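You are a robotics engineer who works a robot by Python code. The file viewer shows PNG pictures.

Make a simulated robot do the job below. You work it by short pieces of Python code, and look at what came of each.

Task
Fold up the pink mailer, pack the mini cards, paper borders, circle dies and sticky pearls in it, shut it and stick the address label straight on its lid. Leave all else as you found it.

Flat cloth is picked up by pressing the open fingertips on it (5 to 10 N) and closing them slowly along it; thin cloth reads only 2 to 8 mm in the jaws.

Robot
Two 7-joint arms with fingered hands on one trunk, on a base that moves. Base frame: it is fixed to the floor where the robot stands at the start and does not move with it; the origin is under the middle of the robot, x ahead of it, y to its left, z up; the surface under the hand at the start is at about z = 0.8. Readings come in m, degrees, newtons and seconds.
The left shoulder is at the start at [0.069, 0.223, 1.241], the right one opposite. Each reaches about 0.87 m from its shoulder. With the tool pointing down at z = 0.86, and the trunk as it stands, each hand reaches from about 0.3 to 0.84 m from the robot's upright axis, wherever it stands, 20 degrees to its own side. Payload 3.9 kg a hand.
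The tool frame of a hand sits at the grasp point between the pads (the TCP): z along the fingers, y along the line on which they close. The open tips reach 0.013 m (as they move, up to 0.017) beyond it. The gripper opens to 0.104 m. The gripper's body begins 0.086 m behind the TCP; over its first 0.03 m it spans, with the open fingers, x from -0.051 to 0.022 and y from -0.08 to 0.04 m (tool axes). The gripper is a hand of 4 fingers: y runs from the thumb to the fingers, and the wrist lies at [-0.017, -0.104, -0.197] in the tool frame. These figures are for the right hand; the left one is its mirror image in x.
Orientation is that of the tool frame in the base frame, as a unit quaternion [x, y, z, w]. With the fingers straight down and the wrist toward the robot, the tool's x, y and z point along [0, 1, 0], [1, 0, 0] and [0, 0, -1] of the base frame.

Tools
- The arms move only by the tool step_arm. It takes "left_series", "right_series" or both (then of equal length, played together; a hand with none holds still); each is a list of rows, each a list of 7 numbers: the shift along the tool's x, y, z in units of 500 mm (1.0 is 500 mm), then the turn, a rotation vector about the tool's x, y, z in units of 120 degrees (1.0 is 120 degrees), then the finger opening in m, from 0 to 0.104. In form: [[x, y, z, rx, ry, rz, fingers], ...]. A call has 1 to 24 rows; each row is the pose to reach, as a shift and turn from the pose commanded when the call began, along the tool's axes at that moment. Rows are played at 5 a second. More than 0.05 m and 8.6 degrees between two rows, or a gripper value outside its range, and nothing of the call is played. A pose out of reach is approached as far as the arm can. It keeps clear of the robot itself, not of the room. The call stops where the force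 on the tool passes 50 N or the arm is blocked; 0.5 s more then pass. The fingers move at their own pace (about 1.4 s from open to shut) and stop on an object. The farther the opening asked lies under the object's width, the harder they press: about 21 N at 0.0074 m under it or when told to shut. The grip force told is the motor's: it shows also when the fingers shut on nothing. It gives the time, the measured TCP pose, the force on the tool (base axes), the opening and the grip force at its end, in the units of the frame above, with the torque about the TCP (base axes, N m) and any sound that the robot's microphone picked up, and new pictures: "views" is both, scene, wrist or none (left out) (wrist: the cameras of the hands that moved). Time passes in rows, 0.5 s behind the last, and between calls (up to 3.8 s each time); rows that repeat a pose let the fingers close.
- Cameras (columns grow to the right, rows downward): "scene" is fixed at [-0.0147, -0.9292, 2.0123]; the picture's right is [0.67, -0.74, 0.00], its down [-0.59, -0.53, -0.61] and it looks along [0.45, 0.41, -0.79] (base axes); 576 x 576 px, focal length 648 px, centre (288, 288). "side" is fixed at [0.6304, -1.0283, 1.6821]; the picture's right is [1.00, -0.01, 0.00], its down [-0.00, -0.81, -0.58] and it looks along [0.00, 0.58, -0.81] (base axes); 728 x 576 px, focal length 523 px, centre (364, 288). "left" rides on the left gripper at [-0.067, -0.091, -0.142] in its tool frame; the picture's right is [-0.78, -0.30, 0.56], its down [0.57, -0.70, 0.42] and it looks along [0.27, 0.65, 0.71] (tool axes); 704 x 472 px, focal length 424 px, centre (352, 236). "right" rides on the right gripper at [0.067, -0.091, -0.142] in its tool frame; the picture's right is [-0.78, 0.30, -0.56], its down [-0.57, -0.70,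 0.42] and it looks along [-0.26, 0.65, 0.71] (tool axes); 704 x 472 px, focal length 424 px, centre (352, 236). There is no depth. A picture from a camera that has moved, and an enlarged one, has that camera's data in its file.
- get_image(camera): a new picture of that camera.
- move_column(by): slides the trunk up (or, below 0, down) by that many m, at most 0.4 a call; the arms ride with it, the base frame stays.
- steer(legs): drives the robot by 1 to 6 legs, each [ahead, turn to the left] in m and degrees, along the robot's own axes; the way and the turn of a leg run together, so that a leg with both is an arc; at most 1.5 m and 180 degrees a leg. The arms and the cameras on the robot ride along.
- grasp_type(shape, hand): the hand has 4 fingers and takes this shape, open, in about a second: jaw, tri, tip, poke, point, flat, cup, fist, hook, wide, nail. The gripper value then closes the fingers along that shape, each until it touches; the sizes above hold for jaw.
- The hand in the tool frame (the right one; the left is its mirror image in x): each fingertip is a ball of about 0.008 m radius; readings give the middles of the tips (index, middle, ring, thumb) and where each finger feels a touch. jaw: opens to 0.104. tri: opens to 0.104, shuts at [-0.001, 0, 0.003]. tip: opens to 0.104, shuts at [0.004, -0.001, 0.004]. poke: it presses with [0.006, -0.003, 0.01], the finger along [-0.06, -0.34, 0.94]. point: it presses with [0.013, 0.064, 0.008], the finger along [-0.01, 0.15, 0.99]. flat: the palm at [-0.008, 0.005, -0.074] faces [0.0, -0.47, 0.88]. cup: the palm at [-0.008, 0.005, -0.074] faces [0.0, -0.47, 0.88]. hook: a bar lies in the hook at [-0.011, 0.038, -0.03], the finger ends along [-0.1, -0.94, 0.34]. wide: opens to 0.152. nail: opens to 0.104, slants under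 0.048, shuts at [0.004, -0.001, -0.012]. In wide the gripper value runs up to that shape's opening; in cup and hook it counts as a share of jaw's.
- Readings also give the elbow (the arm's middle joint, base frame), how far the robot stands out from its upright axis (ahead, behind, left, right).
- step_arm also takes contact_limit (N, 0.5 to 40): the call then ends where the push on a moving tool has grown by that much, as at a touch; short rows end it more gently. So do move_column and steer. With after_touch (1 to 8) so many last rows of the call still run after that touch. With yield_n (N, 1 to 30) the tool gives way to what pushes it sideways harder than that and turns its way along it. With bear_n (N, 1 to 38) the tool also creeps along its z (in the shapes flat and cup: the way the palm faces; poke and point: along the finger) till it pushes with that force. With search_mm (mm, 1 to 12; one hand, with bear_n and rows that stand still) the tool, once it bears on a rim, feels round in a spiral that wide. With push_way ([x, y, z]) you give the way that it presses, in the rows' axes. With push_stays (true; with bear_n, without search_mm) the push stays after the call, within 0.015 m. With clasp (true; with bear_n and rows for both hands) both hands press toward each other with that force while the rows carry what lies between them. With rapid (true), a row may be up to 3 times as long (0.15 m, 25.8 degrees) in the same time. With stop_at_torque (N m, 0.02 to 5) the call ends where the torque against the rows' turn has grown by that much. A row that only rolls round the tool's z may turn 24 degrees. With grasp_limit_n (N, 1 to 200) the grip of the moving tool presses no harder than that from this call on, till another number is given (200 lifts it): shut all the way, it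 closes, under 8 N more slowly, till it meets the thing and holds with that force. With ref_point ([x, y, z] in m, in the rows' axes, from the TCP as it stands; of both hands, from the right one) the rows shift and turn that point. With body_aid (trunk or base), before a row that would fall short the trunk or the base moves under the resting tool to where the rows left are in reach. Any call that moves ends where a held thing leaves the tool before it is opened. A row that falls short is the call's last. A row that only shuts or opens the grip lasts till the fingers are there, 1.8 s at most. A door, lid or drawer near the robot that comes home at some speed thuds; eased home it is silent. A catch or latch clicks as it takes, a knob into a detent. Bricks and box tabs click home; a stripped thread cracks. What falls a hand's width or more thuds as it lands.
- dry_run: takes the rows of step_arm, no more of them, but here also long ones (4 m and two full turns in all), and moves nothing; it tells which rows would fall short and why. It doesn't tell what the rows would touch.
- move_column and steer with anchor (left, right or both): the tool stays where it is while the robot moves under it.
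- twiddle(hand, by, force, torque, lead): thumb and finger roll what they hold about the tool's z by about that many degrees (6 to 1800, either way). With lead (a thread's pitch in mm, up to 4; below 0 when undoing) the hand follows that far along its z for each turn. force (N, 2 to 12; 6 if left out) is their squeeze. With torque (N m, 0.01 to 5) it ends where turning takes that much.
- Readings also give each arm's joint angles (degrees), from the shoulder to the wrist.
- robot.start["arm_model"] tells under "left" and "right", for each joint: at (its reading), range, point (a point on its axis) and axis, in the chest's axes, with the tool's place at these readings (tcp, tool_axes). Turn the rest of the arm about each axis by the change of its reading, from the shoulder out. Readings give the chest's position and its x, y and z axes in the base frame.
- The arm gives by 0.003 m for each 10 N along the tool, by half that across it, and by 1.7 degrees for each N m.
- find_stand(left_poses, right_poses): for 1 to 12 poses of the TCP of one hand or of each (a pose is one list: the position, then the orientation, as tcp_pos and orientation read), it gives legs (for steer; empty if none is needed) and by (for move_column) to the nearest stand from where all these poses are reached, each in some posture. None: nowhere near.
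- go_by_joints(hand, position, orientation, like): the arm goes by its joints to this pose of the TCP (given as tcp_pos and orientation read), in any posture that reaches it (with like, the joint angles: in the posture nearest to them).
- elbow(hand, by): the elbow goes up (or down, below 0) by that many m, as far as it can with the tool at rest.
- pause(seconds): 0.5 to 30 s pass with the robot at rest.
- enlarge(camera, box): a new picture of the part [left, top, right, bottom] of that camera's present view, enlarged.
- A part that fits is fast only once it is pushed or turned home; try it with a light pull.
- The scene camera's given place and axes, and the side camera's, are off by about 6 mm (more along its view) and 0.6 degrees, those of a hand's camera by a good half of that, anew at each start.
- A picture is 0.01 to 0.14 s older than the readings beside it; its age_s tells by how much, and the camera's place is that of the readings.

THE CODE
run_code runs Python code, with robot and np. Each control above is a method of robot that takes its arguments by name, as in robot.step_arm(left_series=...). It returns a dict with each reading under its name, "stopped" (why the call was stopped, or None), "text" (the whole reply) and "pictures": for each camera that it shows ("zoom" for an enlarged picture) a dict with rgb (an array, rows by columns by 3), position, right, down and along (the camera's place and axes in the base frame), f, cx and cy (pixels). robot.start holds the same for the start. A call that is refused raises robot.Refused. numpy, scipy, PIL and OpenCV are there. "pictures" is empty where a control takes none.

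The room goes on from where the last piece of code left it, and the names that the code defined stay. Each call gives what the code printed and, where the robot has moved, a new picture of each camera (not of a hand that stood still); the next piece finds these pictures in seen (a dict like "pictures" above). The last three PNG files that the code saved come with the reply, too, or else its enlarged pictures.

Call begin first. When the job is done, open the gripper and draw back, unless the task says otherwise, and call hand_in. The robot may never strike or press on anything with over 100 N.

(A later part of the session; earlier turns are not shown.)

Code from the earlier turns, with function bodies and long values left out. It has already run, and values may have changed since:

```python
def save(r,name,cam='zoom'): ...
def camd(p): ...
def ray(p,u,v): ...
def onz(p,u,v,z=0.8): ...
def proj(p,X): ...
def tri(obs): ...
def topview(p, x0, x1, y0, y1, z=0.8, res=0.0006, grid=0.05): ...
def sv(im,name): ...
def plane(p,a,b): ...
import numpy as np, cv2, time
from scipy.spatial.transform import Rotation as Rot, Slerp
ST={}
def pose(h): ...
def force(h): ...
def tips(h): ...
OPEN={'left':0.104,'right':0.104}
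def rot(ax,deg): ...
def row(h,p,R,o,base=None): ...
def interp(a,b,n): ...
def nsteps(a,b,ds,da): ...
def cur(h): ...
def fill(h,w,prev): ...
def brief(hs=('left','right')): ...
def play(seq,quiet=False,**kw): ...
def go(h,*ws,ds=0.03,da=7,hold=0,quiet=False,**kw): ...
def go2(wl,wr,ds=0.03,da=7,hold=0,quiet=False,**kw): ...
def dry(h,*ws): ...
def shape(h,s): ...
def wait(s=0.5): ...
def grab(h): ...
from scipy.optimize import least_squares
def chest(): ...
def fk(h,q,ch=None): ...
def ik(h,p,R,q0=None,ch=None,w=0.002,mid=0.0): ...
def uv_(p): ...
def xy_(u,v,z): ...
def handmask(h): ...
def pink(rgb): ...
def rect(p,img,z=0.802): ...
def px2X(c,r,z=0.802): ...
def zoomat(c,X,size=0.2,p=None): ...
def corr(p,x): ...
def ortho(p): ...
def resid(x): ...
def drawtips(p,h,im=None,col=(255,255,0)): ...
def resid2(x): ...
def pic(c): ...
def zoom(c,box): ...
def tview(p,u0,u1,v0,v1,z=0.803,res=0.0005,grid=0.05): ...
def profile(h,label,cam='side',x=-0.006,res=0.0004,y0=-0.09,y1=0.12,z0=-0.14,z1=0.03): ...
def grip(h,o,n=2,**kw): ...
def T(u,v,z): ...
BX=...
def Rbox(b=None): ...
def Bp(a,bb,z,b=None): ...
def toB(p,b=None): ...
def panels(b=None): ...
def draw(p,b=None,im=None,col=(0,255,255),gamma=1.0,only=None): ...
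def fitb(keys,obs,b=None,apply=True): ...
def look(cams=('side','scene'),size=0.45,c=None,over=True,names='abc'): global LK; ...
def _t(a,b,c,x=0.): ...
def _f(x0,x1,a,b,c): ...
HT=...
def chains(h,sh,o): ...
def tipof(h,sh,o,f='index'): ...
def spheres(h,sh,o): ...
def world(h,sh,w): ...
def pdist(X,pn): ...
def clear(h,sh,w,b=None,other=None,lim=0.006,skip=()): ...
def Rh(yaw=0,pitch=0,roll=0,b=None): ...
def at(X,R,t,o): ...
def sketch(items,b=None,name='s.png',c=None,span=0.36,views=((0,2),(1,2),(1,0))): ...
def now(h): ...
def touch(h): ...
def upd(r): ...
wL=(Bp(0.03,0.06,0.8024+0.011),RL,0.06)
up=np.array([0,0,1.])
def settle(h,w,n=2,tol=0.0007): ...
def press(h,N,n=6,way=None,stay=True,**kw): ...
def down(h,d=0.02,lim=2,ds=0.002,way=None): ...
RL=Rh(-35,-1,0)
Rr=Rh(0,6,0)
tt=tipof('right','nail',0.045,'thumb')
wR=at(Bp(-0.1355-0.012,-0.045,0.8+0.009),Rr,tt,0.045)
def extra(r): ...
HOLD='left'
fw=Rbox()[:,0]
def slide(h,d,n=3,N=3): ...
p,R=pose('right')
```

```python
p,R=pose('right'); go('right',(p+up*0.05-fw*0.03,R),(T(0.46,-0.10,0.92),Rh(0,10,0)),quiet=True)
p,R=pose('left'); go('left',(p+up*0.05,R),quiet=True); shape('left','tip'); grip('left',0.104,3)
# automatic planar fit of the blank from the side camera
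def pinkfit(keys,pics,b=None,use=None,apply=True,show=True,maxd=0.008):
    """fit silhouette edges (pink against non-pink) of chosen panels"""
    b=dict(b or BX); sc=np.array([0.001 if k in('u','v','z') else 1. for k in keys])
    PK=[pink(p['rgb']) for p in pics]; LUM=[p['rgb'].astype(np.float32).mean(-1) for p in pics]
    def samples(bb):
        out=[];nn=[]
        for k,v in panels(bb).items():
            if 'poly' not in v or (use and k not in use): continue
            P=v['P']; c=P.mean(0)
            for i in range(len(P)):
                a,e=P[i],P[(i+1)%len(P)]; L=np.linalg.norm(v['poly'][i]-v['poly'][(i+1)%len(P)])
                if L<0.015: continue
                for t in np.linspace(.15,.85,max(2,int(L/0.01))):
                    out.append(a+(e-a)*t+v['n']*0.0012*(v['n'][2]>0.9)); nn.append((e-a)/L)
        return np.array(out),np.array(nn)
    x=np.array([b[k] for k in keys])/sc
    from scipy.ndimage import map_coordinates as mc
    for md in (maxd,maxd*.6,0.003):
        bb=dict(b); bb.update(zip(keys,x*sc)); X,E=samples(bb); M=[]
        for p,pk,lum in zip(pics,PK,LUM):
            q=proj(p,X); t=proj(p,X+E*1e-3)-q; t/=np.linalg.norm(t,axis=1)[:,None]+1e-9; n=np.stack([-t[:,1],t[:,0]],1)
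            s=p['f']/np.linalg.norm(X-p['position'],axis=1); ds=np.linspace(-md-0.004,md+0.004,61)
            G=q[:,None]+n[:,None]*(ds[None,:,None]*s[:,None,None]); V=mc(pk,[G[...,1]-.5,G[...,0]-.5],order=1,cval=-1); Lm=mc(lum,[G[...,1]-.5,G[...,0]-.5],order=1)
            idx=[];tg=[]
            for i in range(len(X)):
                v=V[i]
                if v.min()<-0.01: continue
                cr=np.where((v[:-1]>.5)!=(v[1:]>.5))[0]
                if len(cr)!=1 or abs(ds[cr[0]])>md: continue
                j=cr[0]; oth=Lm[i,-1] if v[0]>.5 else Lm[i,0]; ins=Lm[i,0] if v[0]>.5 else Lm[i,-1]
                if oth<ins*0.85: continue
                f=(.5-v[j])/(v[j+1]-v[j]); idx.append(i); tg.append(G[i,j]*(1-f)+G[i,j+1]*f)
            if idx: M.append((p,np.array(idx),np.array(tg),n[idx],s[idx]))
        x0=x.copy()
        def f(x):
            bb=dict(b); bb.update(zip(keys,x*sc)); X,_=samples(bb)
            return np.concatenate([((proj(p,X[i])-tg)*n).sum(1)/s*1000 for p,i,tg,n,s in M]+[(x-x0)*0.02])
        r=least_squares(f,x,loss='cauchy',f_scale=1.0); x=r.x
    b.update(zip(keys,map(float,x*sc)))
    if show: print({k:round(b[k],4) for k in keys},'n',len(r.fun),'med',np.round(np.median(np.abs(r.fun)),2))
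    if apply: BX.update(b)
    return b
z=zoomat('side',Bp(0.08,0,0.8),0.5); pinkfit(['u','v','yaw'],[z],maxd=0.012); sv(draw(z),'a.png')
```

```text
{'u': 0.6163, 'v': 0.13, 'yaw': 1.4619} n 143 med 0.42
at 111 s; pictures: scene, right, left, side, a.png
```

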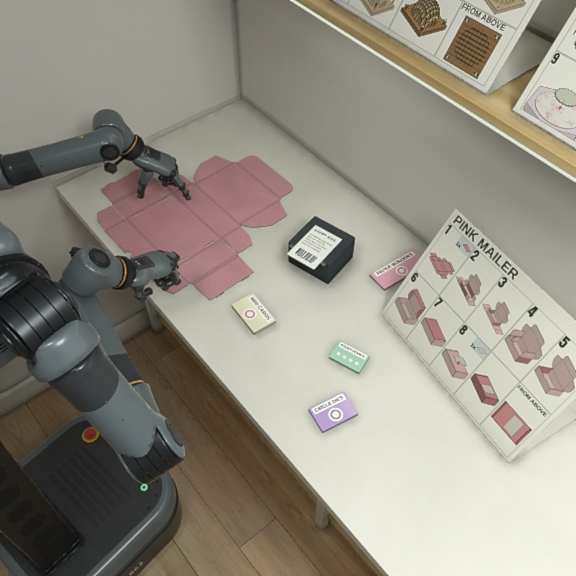

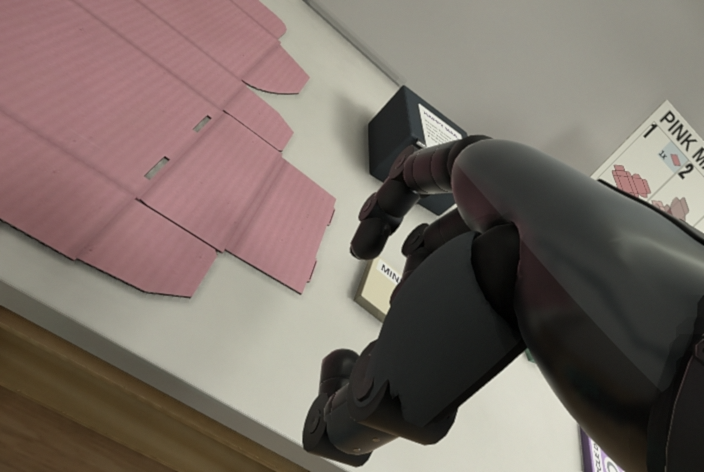

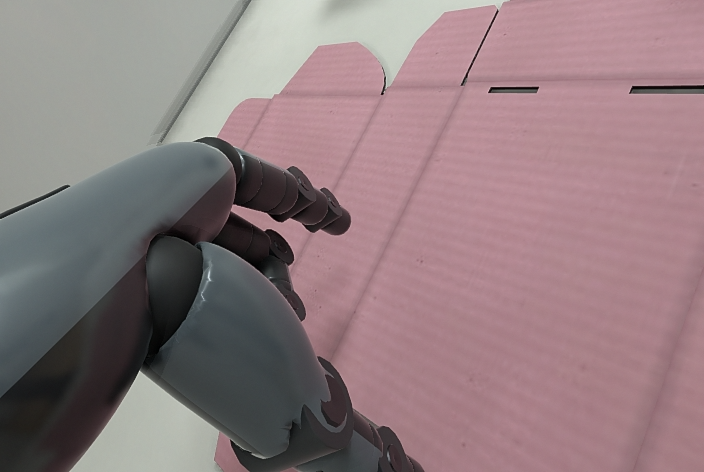

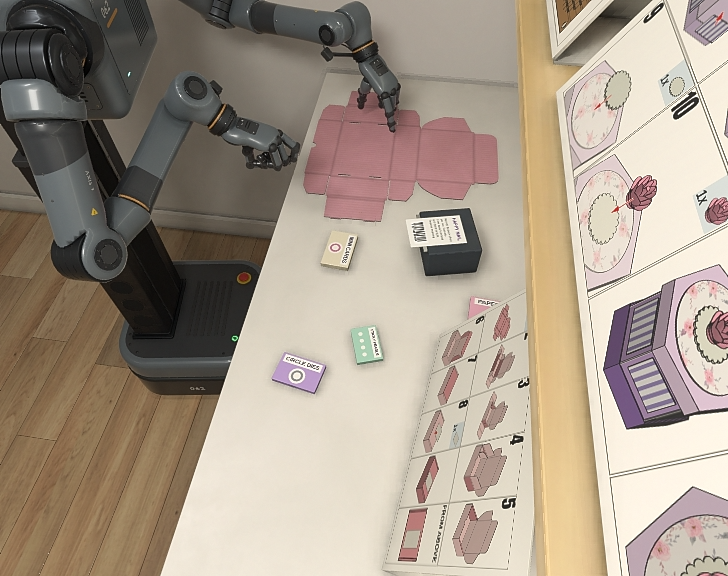

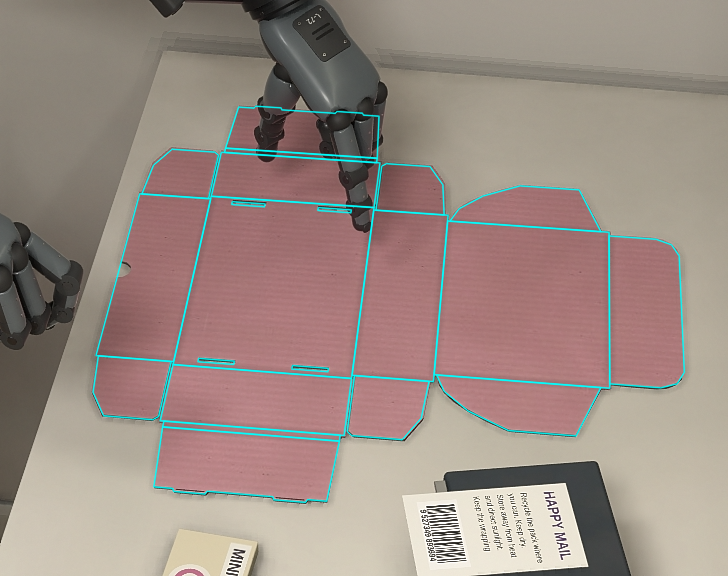

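```python
def holdpose(h,A,Bq,z=0.8024,sh='tip',o=0.104,roll=0):
    """thumb near box point A, index toward Bq, both pads level"""
    ft=np.array(ST[h+'_fingertips']); t,i=ft[3],ft[0]
    d=np.array(Bq)-np.array(A); yaw=np.degrees(np.arctan2(d[1],d[0])); best=None
    def f(x):
        R=Rh(x[0],x[1],roll); e=(R@(i-t))@Rbox(); return [np.degrees(np.arctan2(e[1],e[0]))-yaw,e[2]*1000]
    x=least_squares(f,[yaw,0]).x; R=Rh(x[0],x[1],roll)
    return at(Bp(A[0],A[1],z+0.008),R,t,o)
def drag(h,u,v,yaw,N=5,ds=0.008,da=2):
    p,R=pose(h); c0=Bp(0,0,p[2]); c1=T(u,v,p[2]); dy=yaw-BX['yaw']
    n=max(2,int(np.ceil(np.linalg.norm(c1-c0)/ds)),int(np.ceil(abs(dy)/da))); s=[]
    for t in np.arange(1,n+1)/n:
        Q=rot('z',dy*t); s.append((c0+(c1-c0)*t+Q@(p-c0),Q@R,OPEN[h]))
    s+=[s[-1]]
    for i in range(0,len(s),24):
        p,R=pose(h); rows=[row(h,np.r_[w[0][:2],p[2]],w[1],w[2]) for w in s[i:i+24]]
        r=upd(robot.step_arm(**{h+'_series':rows},bear_n=N,push_way=list(R.T@-up))); extra(r)
        if r['stopped']: break
    brief([h]); BX.update(u=u,v=v,yaw=yaw)
w=holdpose('left',(0.0,0.07),(0.095,0.0)); print(clear('left','tip',w))
go('left',(w[0]+up*0.012,w[1],w[2]),quiet=True); settle('left',(w[0]+up*0.012,w[1],w[2]))
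HOLD='x'
down('left'); press('left',5,stay=False); print(toB(tips('left')))
drag('left',0.555,0.11,0)
z=zoomat('side',Bp(0.08,0,0.8),0.5); pinkfit(['u','v','yaw'],[z],maxd=0.015); sv(draw(z),'a.png'); print(toB(tips('left')))
```

```text
{'floor': ('thumbT', -0.6), 'B': ('indexT', -0.2), 'table': ('thumbT', 1.8)}
   | left_touch: [-, -, -, [0.0006, -0.0601, 0.0079]] | stopped in row 9 (left hand): the force on the tool changed by as much as was asked; the commanded pose now lies on the row's line, as far along as the tool got
left p [0.6867 0.0738 0.8132] F [-0.4, 0.3, 0.9] T [0.07, 0.03, 0.02] op 0.0905 gf 0.0 elb [0.2793, 0.2729, 1.0176]
   | left_mean force: [-0.77, 0.94, 4.13] | left_touch: [-, -, -, [-0.0038, -0.0639, 0.0081]] | right_mean force: [-0.08, 0.05, -0.03]
left p [0.6862 0.0746 0.8124] F [-2.0, 1.2, 4.3] T [0.18, 0.24, -0.05] op 0.0887 gf 0.0 elb [0.2782, 0.2721, 1.0205]
[[0.0964 0.002  0.8109]
 [0.0547 0.0542 0.858 ]
 [0.0616 0.0729 0.8657]
 [0.0012 0.0718 0.8107]]
   | left_touch: [-, -, -, [-0.0044, -0.062, 0.009]]
left p [0.6251 0.061  0.8137] F [1.4, 0.4, 6.0] T [0.19, 0.29, -0.06] op 0.0863 gf 0.0 elb [0.2337, 0.2857, 1.0037]
{'u': 0.552, 'v': 0.1289, 'yaw': 1.3479} n 71 med 0.12
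[[ 0.1006 -0.0204  0.8123]
 [ 0.0601  0.0329  0.8593]
 [ 0.0675  0.0514  0.867 ]
 [ 0.0106  0.0494  0.8114]]
at 120 s; pictures: scene, left, side, a.png
```

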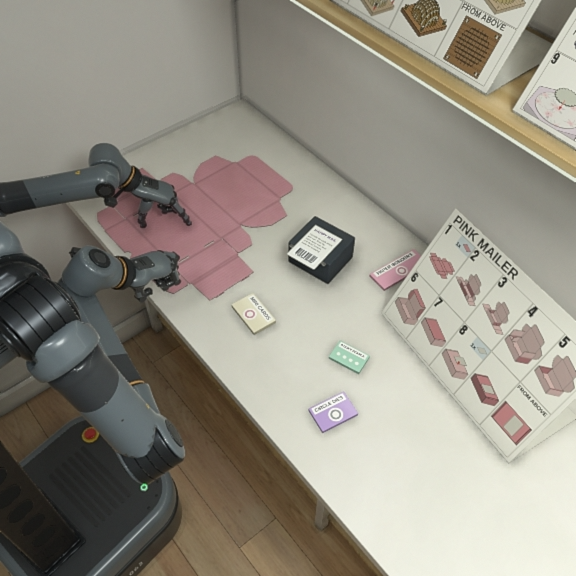

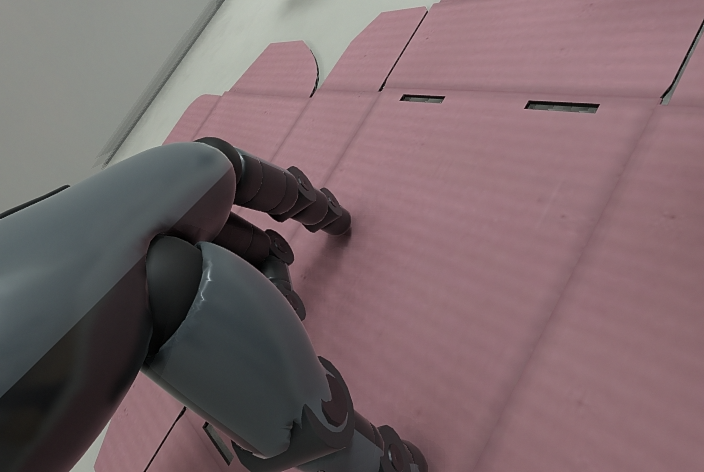

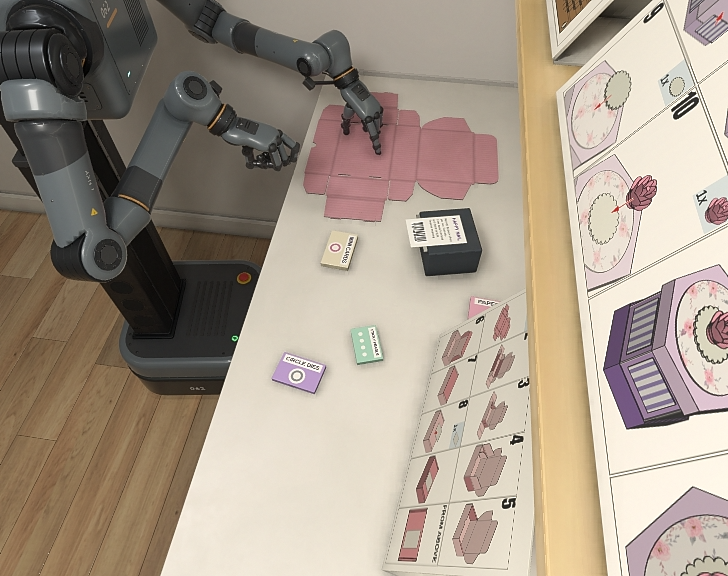

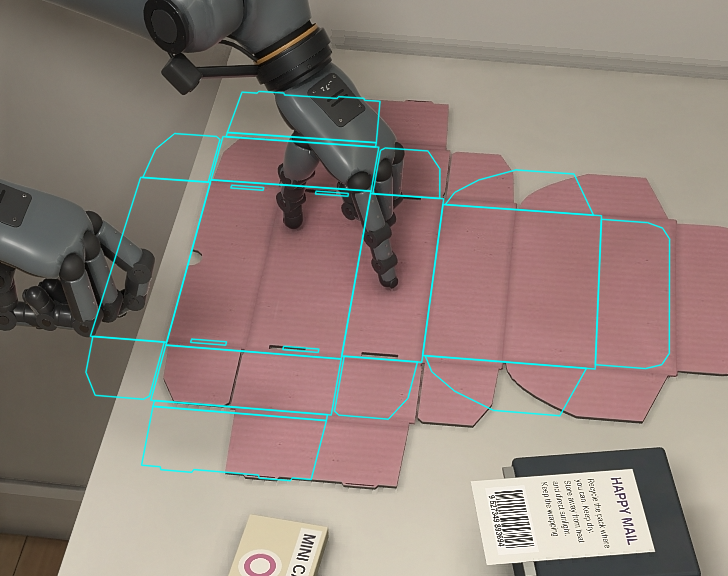

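```python
BX.update(u=0.6163,v=0.13,yaw=1.46)
p,R=pose('left'); go('left',(p+up*0.04,R),quiet=True); shape('left','wide'); print(ST['left_fingertips'],ST['left_opening'])
grip('left',0.13,3); print(ST['left_fingertips'],ST['left_opening'])
HT['wide']={0.104:HT['jaw'][0.104],0.152:[_t((-.050,-.056),(-.070,-.029),(-.084,-.014)),_f(-.011,-.014,(.058,-.043),(.074,-.024),(.084,-.013)),_f(.011,.011,(.07,-.048),(.08,-.026),(.084,-.012)),_f(.033,.037,(.06,-.045),(.075,-.026),(.084,-.016))]}
w=holdpose('left',(-0.01,0.085),(0.095,0.0),o=0.13); print(clear('left','wide',w))
go('left',(w[0]+up*0.012,w[1],w[2]),quiet=True); settle('left',(w[0]+up*0.012,w[1],w[2]))
down('left'); press('left',6,stay=False); print(toB(tips('left')),ST['left_fingertips'])
```

```text
[[-0.0155, 0.0821, -0.0138], [0.0111, 0.0785, -0.0105], [0.0358, 0.0744, -0.0115], [0.0001, -0.0827, -0.0132]] 0.1488
[[-0.0138, 0.0713, -0.0047], [0.0107, 0.0734, -0.0044], [0.0355, 0.0714, -0.0083], [-0.0005, -0.0727, -0.005]] 0.133
{'floor': ('thumbT', 2.4), 'B': ('middleT', 0.2), 'L': ('ringT', 5.0), 'table': ('middleT', 2.6)}
   | left_touch: [-, [0.0085, 0.0761, 0.0039], -, [0.0003, -0.0701, 0.0051]] | stopped in row 8 (left hand): the force on the tool changed by as much as was asked; the commanded pose now lies on the row's line, as far along as the tool got
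left p [0.6852 0.0776 0.8072] F [-0.4, -0.2, 1.3] T [0.05, 0.03, 0.0] op 0.1307 gf 7.6 elb [0.2859, 0.2744, 1.0225]
   | left_mean force: [-0.86, 0.4, 4.18] | left_touch: [-, [0.0088, 0.0754, 0.0041], -, [0.0, -0.072, 0.003]] | right_mean force: [-0.08, 0.17, -0.03]
left p [0.6851 0.0783 0.8056] F [-1.5, 1.2, 6.3] T [-0.17, -0.22, 0.0] op 0.1297 gf 0.5 elb [0.2845, 0.2718, 1.0222]
[[ 0.1025 -0.0049  0.8115]
 [ 0.118   0.0148  0.8105]
 [ 0.1314  0.0354  0.8142]
 [-0.0083  0.0863  0.8096]] [[-0.0137, 0.0706, -0.0056], [0.0113, 0.0726, -0.0044], [0.0359, 0.0724, -0.0079], [0.0008, -0.0722, -0.0044]]
at 132 s; pictures: scene, left, side
```

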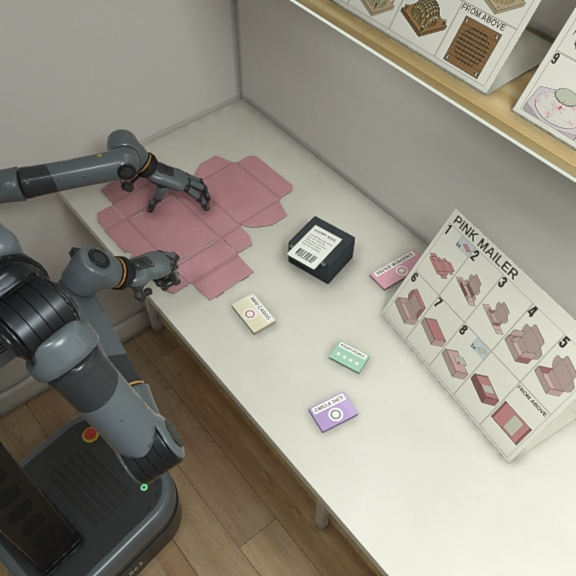

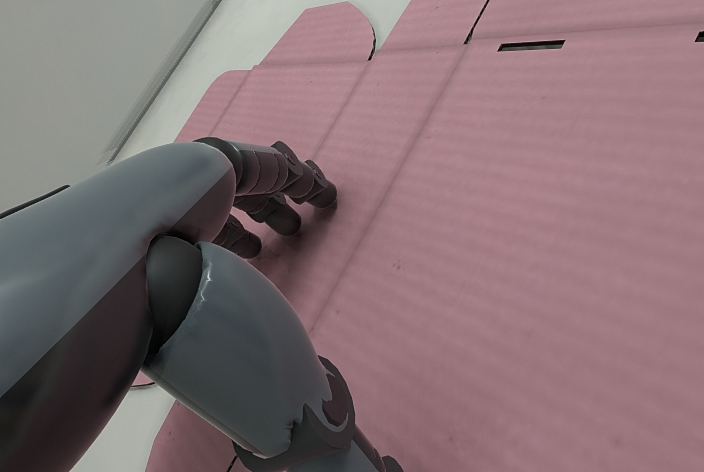

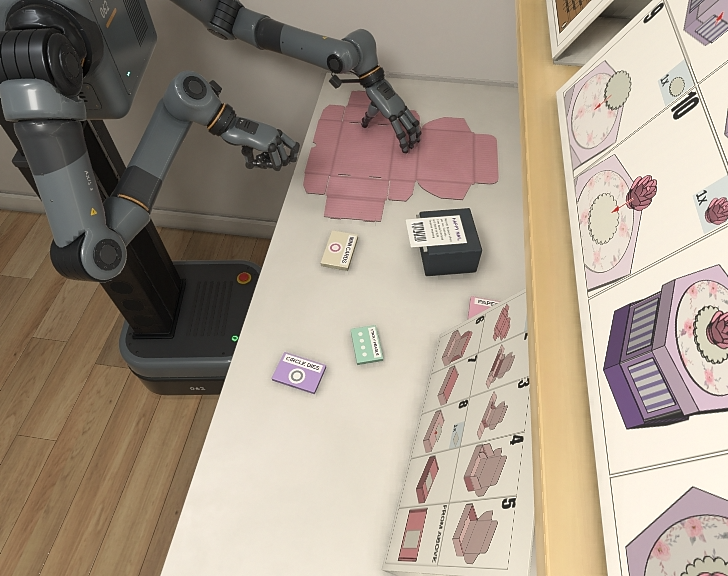

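```python
b0=dict(BX)
drag('left',0.596,0.124,1.0)
z=zoomat('side',Bp(0.08,0,0.8),0.5); pinkfit(['u','v','yaw'],[z],maxd=0.025); sv(draw(z),'a.png'); print(toB(tips('left')))
```

```text
| left_touch: [[-0.0127, 0.0695, 0.0028], [0.0101, 0.0775, 0.0032], -, [0.0011, -0.071, 0.0031]]
left p [0.663  0.0737 0.8063] F [-0.1, 0.1, 5.1] T [-0.01, -0.05, 0.04] op 0.1291 gf 2.7 elb [0.2686, 0.2801, 1.0167]
{'u': 0.6164, 'v': 0.13, 'yaw': 1.4365} n 149 med 0.43
[[ 0.0794 -0.0117  0.8112]
 [ 0.0979  0.0057  0.8106]
 [ 0.1099  0.0277  0.8145]
 [-0.0285  0.0789  0.8107]]
at 133 s; pictures: scene, left, side, a.png
```

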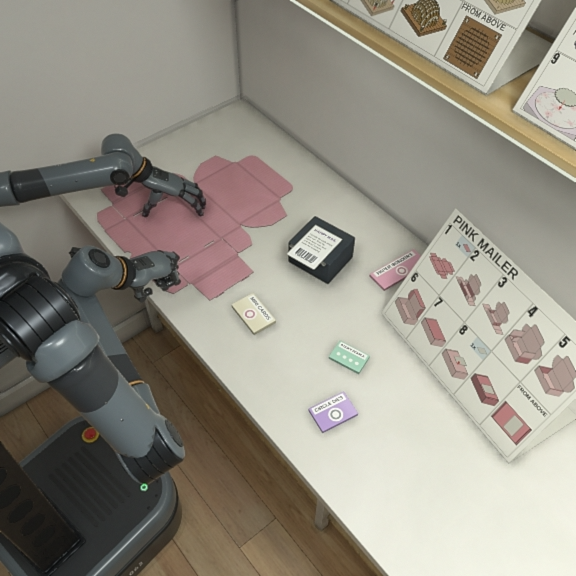

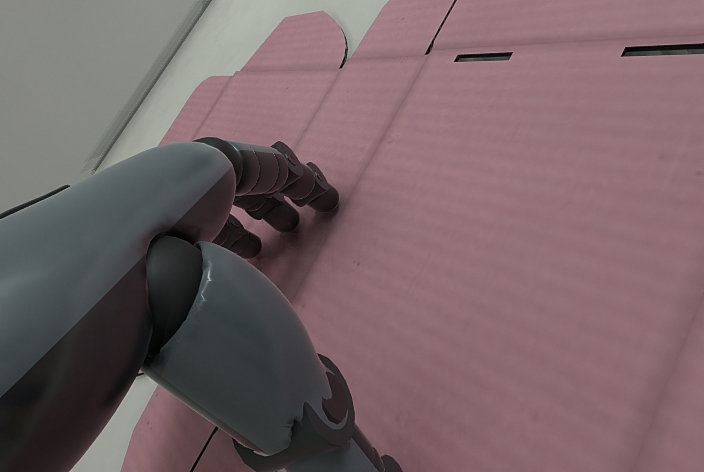

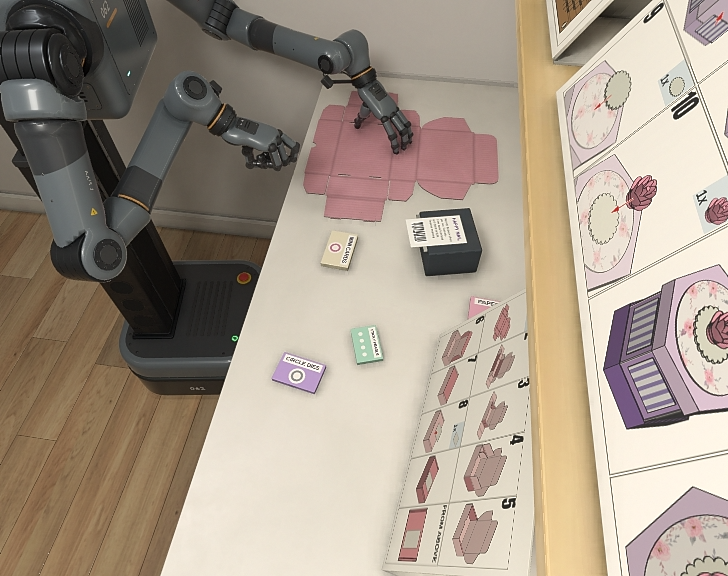

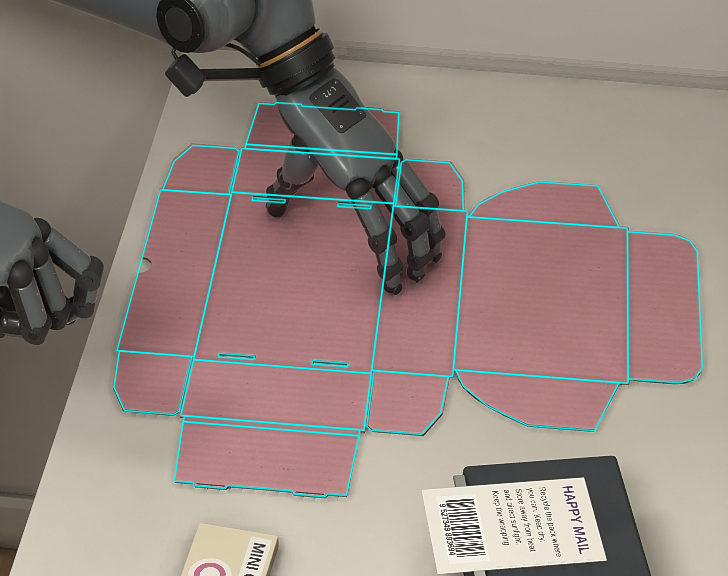

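```python
p,R=pose('left'); go('left',(p+up*0.012,R),quiet=True)
w=holdpose('left',(0.0,0.06),(0.11,-0.025),o=0.13)
go('left',(w[0]+up*0.01,w[1],w[2]),quiet=True); down('left'); press('left',20); print(toB(tips('left')))
HOLD='left'
grip('right',0.056,3); tt=np.array(ST['right_fingertips'][3]); print(ST['right_fingertips'])
Rr=Rh(0,5,0); wR=at(Bp(-0.1355-0.012,-0.035,0.8+0.0095),Rr,tt,0.056)
print(clear('right','nail',wR,other=now('left')))
go('right',(wR[0]+up*0.06-fw*0.02,Rr),(wR[0]+up*0.008,Rr),hold=1,quiet=True); settle('right',(wR[0]+up*0.008,Rr))
down('right',0.015,2); press('right',4,n=4,stay=False); print(toB(tips('right')))
for i in range(4):
    slide('right',fw*0.003,N=4); print(toB(tips('right'))[3],np.array(ST['right_mean force'])@Rbox())
    if (np.array(ST['right_mean force'])@fw)<-7: break
sv(zoom('right',[200,250,460,460])['rgb'],'a.png')
```

```text
| stopped in row 1 (left hand): the held thing left the tool; the commanded pose is now the measured one
   | left_touch: [-, [0.0112, 0.0776, 0.0038], -, -] | stopped in row 6 (left hand): the force on the tool changed by as much as was asked; the commanded pose now lies on the row's line, as far along as the tool got
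left p [0.6905 0.0542 0.8078] F [-0.5, 0.0, 0.5] T [0.01, -0.01, 0.0] op 0.1309 gf 0.1 elb [0.2955, 0.2585, 1.0212]
   | left_mean force: [-2.81, 1.43, 13.15] | left_touch: [-, [0.0092, 0.0764, 0.0031], -, [-0.0002, -0.0749, 0.0011]] | right_mean force: [0.1, 0.13, -0.14]
left p [0.6927 0.0523 0.805 ] F [-4.1, 2.9, 20.2] T [-0.13, -0.31, 0.03] op 0.132 gf 0.1 elb [0.2925, 0.2564, 1.0167]
[[ 0.1143 -0.0289  0.8126]
 [ 0.1286 -0.0089  0.8117]
 [ 0.1421  0.0122  0.8145]
 [-0.0011  0.0608  0.81  ]]
[[0.0102, 0.035, -0.0067], [-0.011, -0.0037, -0.0462], [-0.0299, -0.0065, -0.054], [0.0013, -0.0355, -0.0085]]
{'floor': ('indexT', 3.9), 'F': ('indexT', 2.9), 'table': ('thumbT', 0.5)}
   | stopped in row 5 (right hand): the force on the tool changed by as much as was asked; the commanded pose now lies on the row's line, as far along as the tool got
right p [0.5117 0.0172 0.8059] F [0.7, 0.9, 0.0] T [-0.03, 0.02, 0.03] op 0.0555 gf 0.0 elb [0.2527, -0.3001, 0.971]
   | left_mean force: [-3.36, 2.5, 19.34] | right_mean force: [-0.68, -0.17, 3.23] | right_touch: [-, -, -, [0.0058, -0.0338, 0.0017]]
right p [0.5115 0.018  0.805 ] F [-1.2, -1.1, 4.6] T [0.03, 0.14, 0.0] op 0.0554 gf 0.1 elb [0.2528, -0.2991, 0.9679]
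[[-0.0795 -0.025   0.8146]
 [-0.1215 -0.046   0.8507]
 [-0.125  -0.0649  0.8583]
 [-0.1514 -0.0339  0.8104]]
   | left_mean force: [-4.47, 3.93, 19.9] | right_mean force: [-1.42, -0.58, 4.33] | right_touch: [-, -, -, [0.0053, -0.0364, 0.0033]]
[-0.1509 -0.0335  0.811 ] [-1.3399 -0.7467  4.33  ]
   | left_mean force: [-2.43, 2.18, 19.11] | right_mean force: [-1.45, -0.48, 3.92] | right_touch: [-, -, -, [0.0049, -0.0345, 0.001]]
[-0.1448 -0.0342  0.8089] [-1.3817 -0.651   3.92  ]
   | left_mean force: [-4.19, 2.81, 19.13] | right_mean force: [-1.58, -0.05, 3.97] | right_touch: [-, -, -, [0.0047, -0.0342, 0.0024]]
[-0.1434 -0.035   0.8101] [-1.5625 -0.2398  3.97  ]
   | left_mean force: [-1.57, 1.45, 18.94] | right_mean force: [-2.63, 0.91, 4.05] | right_touch: [-, -, -, [0.0026, -0.0341, 0.0007]]
[-0.14   -0.0349  0.8101] [-2.7204  0.5868  4.05  ]
at 152 s; pictures: scene, right, left, side, a.png
```

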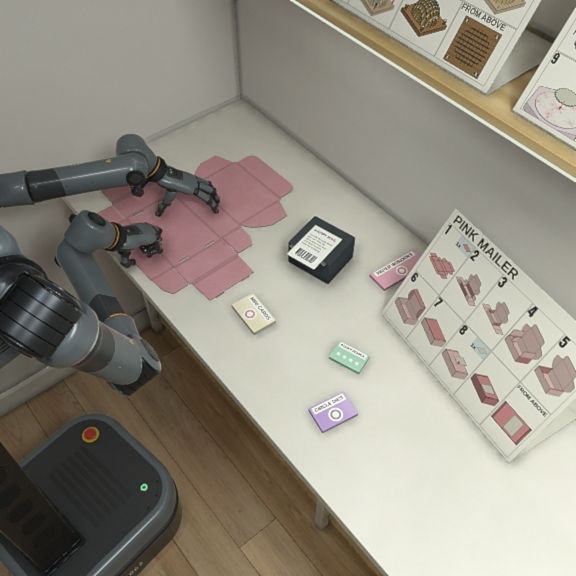

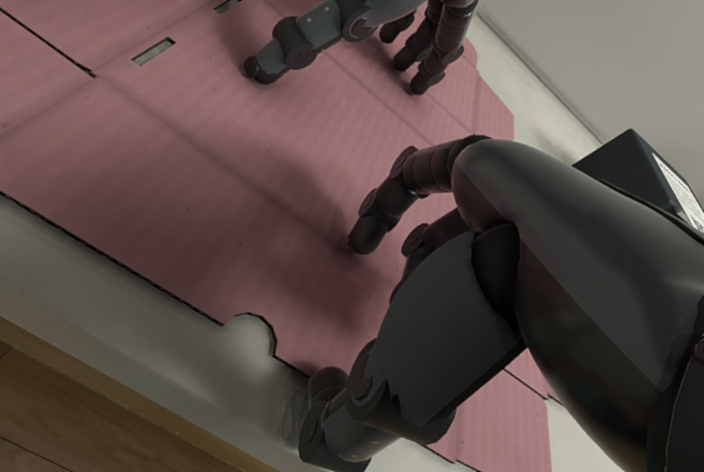

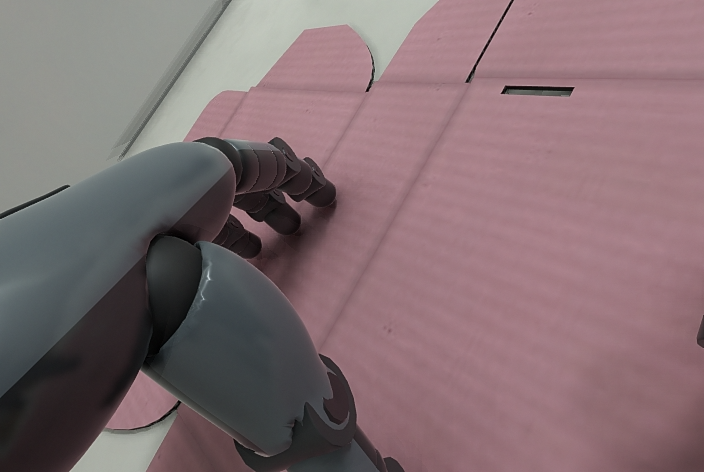

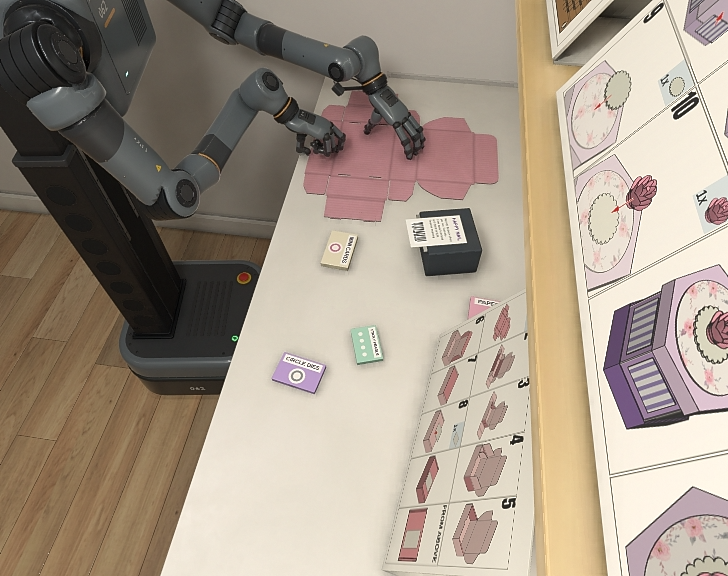

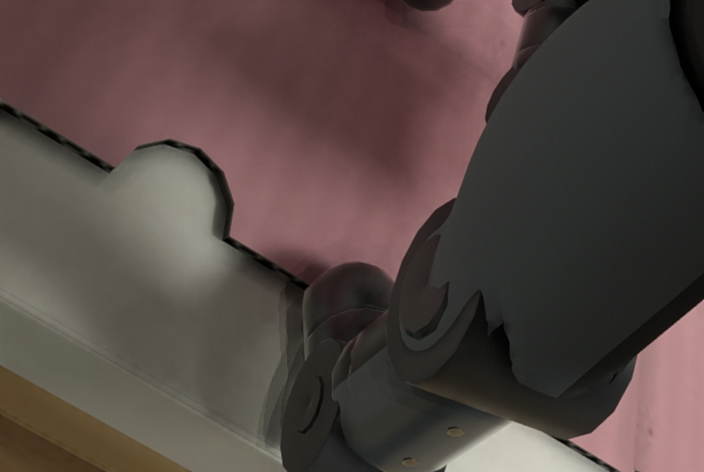

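```python
for i in range(4):
    slide('right',fw*0.002,N=4); print(toB(tips('right'))[3],np.array(ST['right_mean force'])@Rbox())
    if (np.array(ST['right_mean force'])@fw)<-7: break
sv(zoom('right',[200,250,460,460])['rgb'],'a.png')
pinkfit(['u','v','yaw'],[zoomat('side',Bp(0.08,0,0.8),0.5)],apply=False);
```

```text
| left_mean force: [-1.62, 1.42, 20.46] | right_mean force: [-5.12, 1.13, 4.61] | right_touch: [-, -, -, [0.0016, -0.0349, 0.0008]]
[-0.1401 -0.0345  0.8116] [-5.2188  0.5055  4.61  ]
   | left_mean force: [-0.05, 1.24, 18.16] | right_mean force: [-8.94, -0.01, 4.63] | right_touch: [-, -, -, [-0.0003, -0.0339, 0.0015]]
[-0.1387 -0.035   0.8107] [-8.8738 -1.086   4.63  ]
{'u': 0.6175, 'v': 0.1296, 'yaw': 1.5331} n 125 med 0.26
at 155 s; pictures: scene, side, a.png
```

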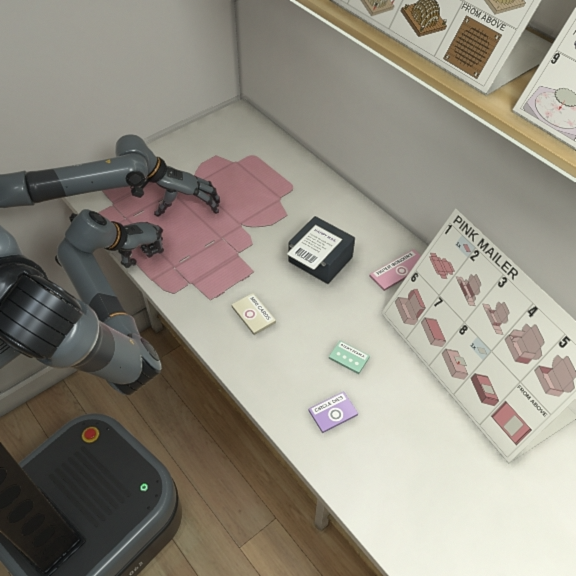

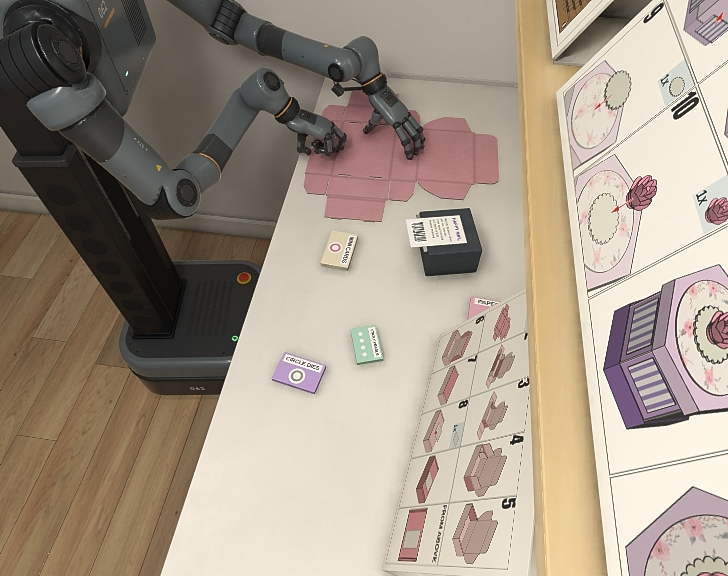

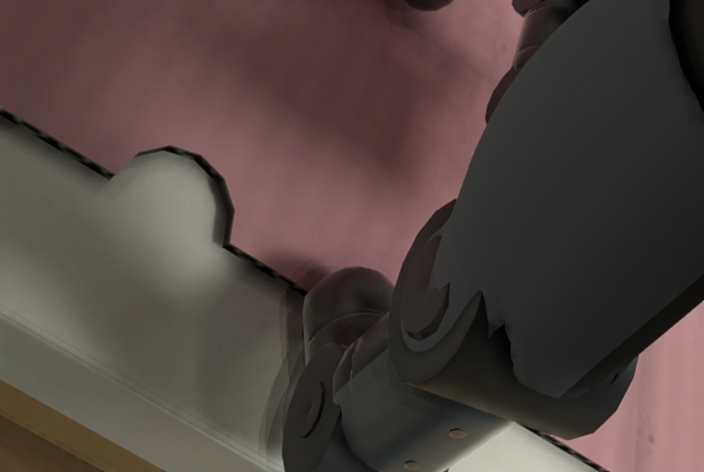

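```python
def rel(h,d,n=2,hold=2,o=None,Q=None,c=None,**kw):
    p,R=pose(h); o=OPEN[h] if o is None else o; s=[]
    rv=np.zeros(3) if Q is None else Rot.from_matrix(Q).as_rotvec(); c=p if c is None else c
    for i in range(n):
        t=(i+1)/n; q=Rot.from_rotvec(rv*t).as_matrix(); s.append((c+q@(p-c)+np.asarray(d)*t,q@R,o))
    s+=[s[-1]]*hold
    return play({h:s},quiet=True,**kw)
def mf(h): return np.round(np.array(ST.get(h+'_mean force',force(h)))@Rbox(),2)
ims=[]
for i in range(4):
    r=rel('right',up*0.003+fw*0.0002*i); print(toB(tips('right'))[3],mf('right'),ST.get('right_touch'),r['stopped'])
    ims.append(cv2.resize(zoom('right',[200,250,460,460])['rgb'],None,fx=.7,fy=.7))
sv(np.vstack([np.hstack(ims[:2]),np.hstack(ims[2:])]),'a.png')
```

```text
[-0.1387 -0.0338  0.811 ] [-5.49 -0.8  -0.56] [None, None, None, [-0.0044, -0.033, 0.0014]] None
[-0.1376 -0.035   0.8143] [-5.35 -0.38 -0.17] [None, None, None, [-0.0032, -0.0327, 0.0015]] None
[-0.1384 -0.0356  0.8159] [-4.52 -0.84 -0.94] [None, None, None, [-0.0054, -0.0334, 0.0016]] None
[-0.1365 -0.0344  0.8193] [-4.52 -0.1  -0.79] [None, None, None, [-0.0035, -0.0337, 0.0019]] None
at 160 s; pictures: scene, right, side, a.png
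```

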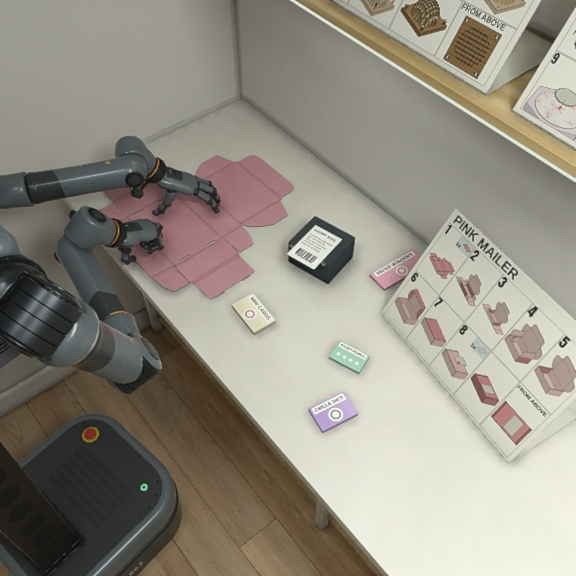

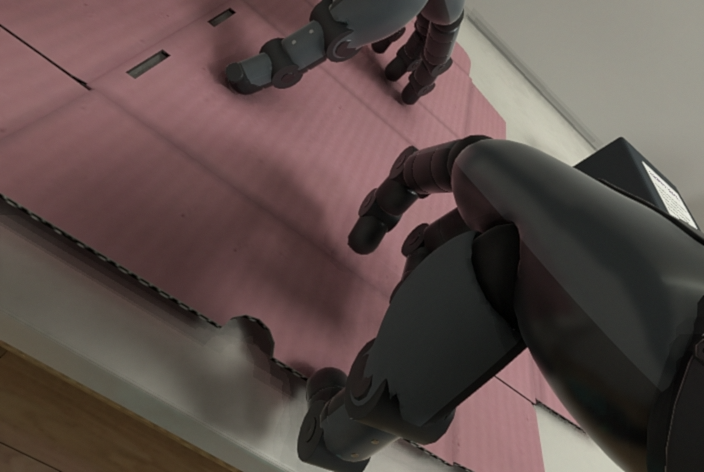

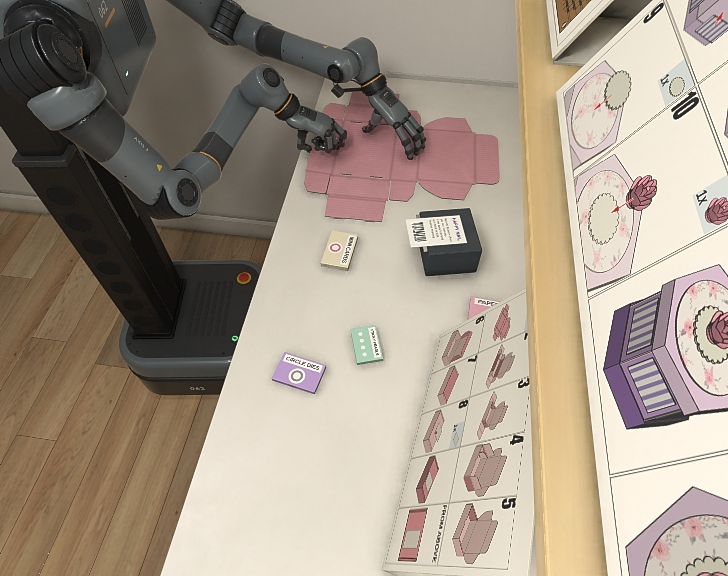

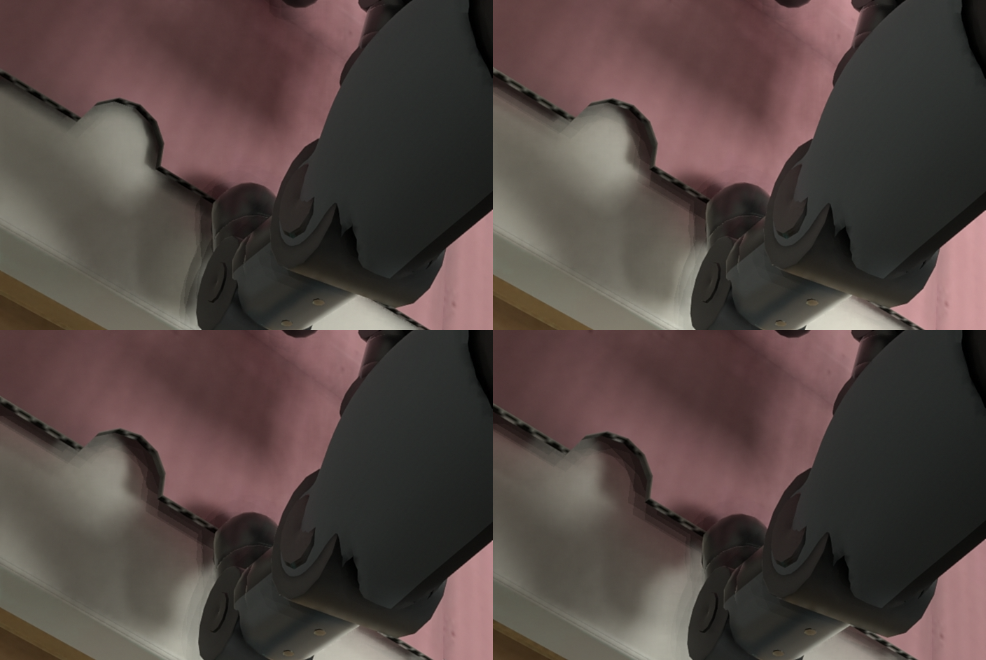

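```python
pinkfit(['u','v','yaw'],[zoomat('side',Bp(0.08,0,0.8),0.5)],use=['L','T','wL','wR','iR','eBR','eBL'])
def edgelift(h,o,dflat,L,phi,phi1,step=3,Fr=6,k=0.0006):
    """follow the arc of a flap's edge; dflat: outward direction when flat"""
    while phi<phi1-1e-6:
        d=lambda a: dflat*np.cos(np.radians(a))+up*np.sin(np.radians(a))
        n=lambda a:-dflat*np.sin(np.radians(a))+up*np.cos(np.radians(a))
        F=np.array(ST[h+'_mean force']); fr=F@d(phi); ft=F@n(phi)
        print('phi %.0f radial %.1f tang %.2f'%(phi,fr,ft),toB(tips(h))[3])
        if fr<1.5: print('lost'); return phi
        p2=min(phi+step,phi1)
        rel(h,L*(d(p2)-d(phi))-d(p2)*np.clip((Fr-fr)*k,-.001,.001)); phi=p2
    F=np.array(ST[h+'_mean force']); print('end',phi,F@d(phi),F@n(phi)); return phi
phi=edgelift('right',None,-Rbox()[:,0],0.0635,8,35)
BX['F']=phi; z=zoomat('side',Bp(0.0,0,0.8),0.35); pinkfit(['F','eFR'],[z],use=['F','eFR']); sv(draw(z),'a.png')
```

```text
{'u': 0.6194, 'v': 0.1302, 'yaw': 1.3116} n 96 med 0.31
phi 8 radial 4.4 tang -1.41 [-0.1395 -0.0349  0.8193]
phi 11 radial 8.4 tang -2.71 [-0.1383 -0.0368  0.8242]
phi 14 radial 7.8 tang -3.53 [-0.1389 -0.0363  0.8268]
phi 17 radial 0.1 tang 0.14 [-0.1373 -0.0358  0.8318]
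lost
{'F': 32.3395, 'eFR': -18.4661} n 12 med 0.51
at 164 s; pictures: scene, right, side, a.png
```

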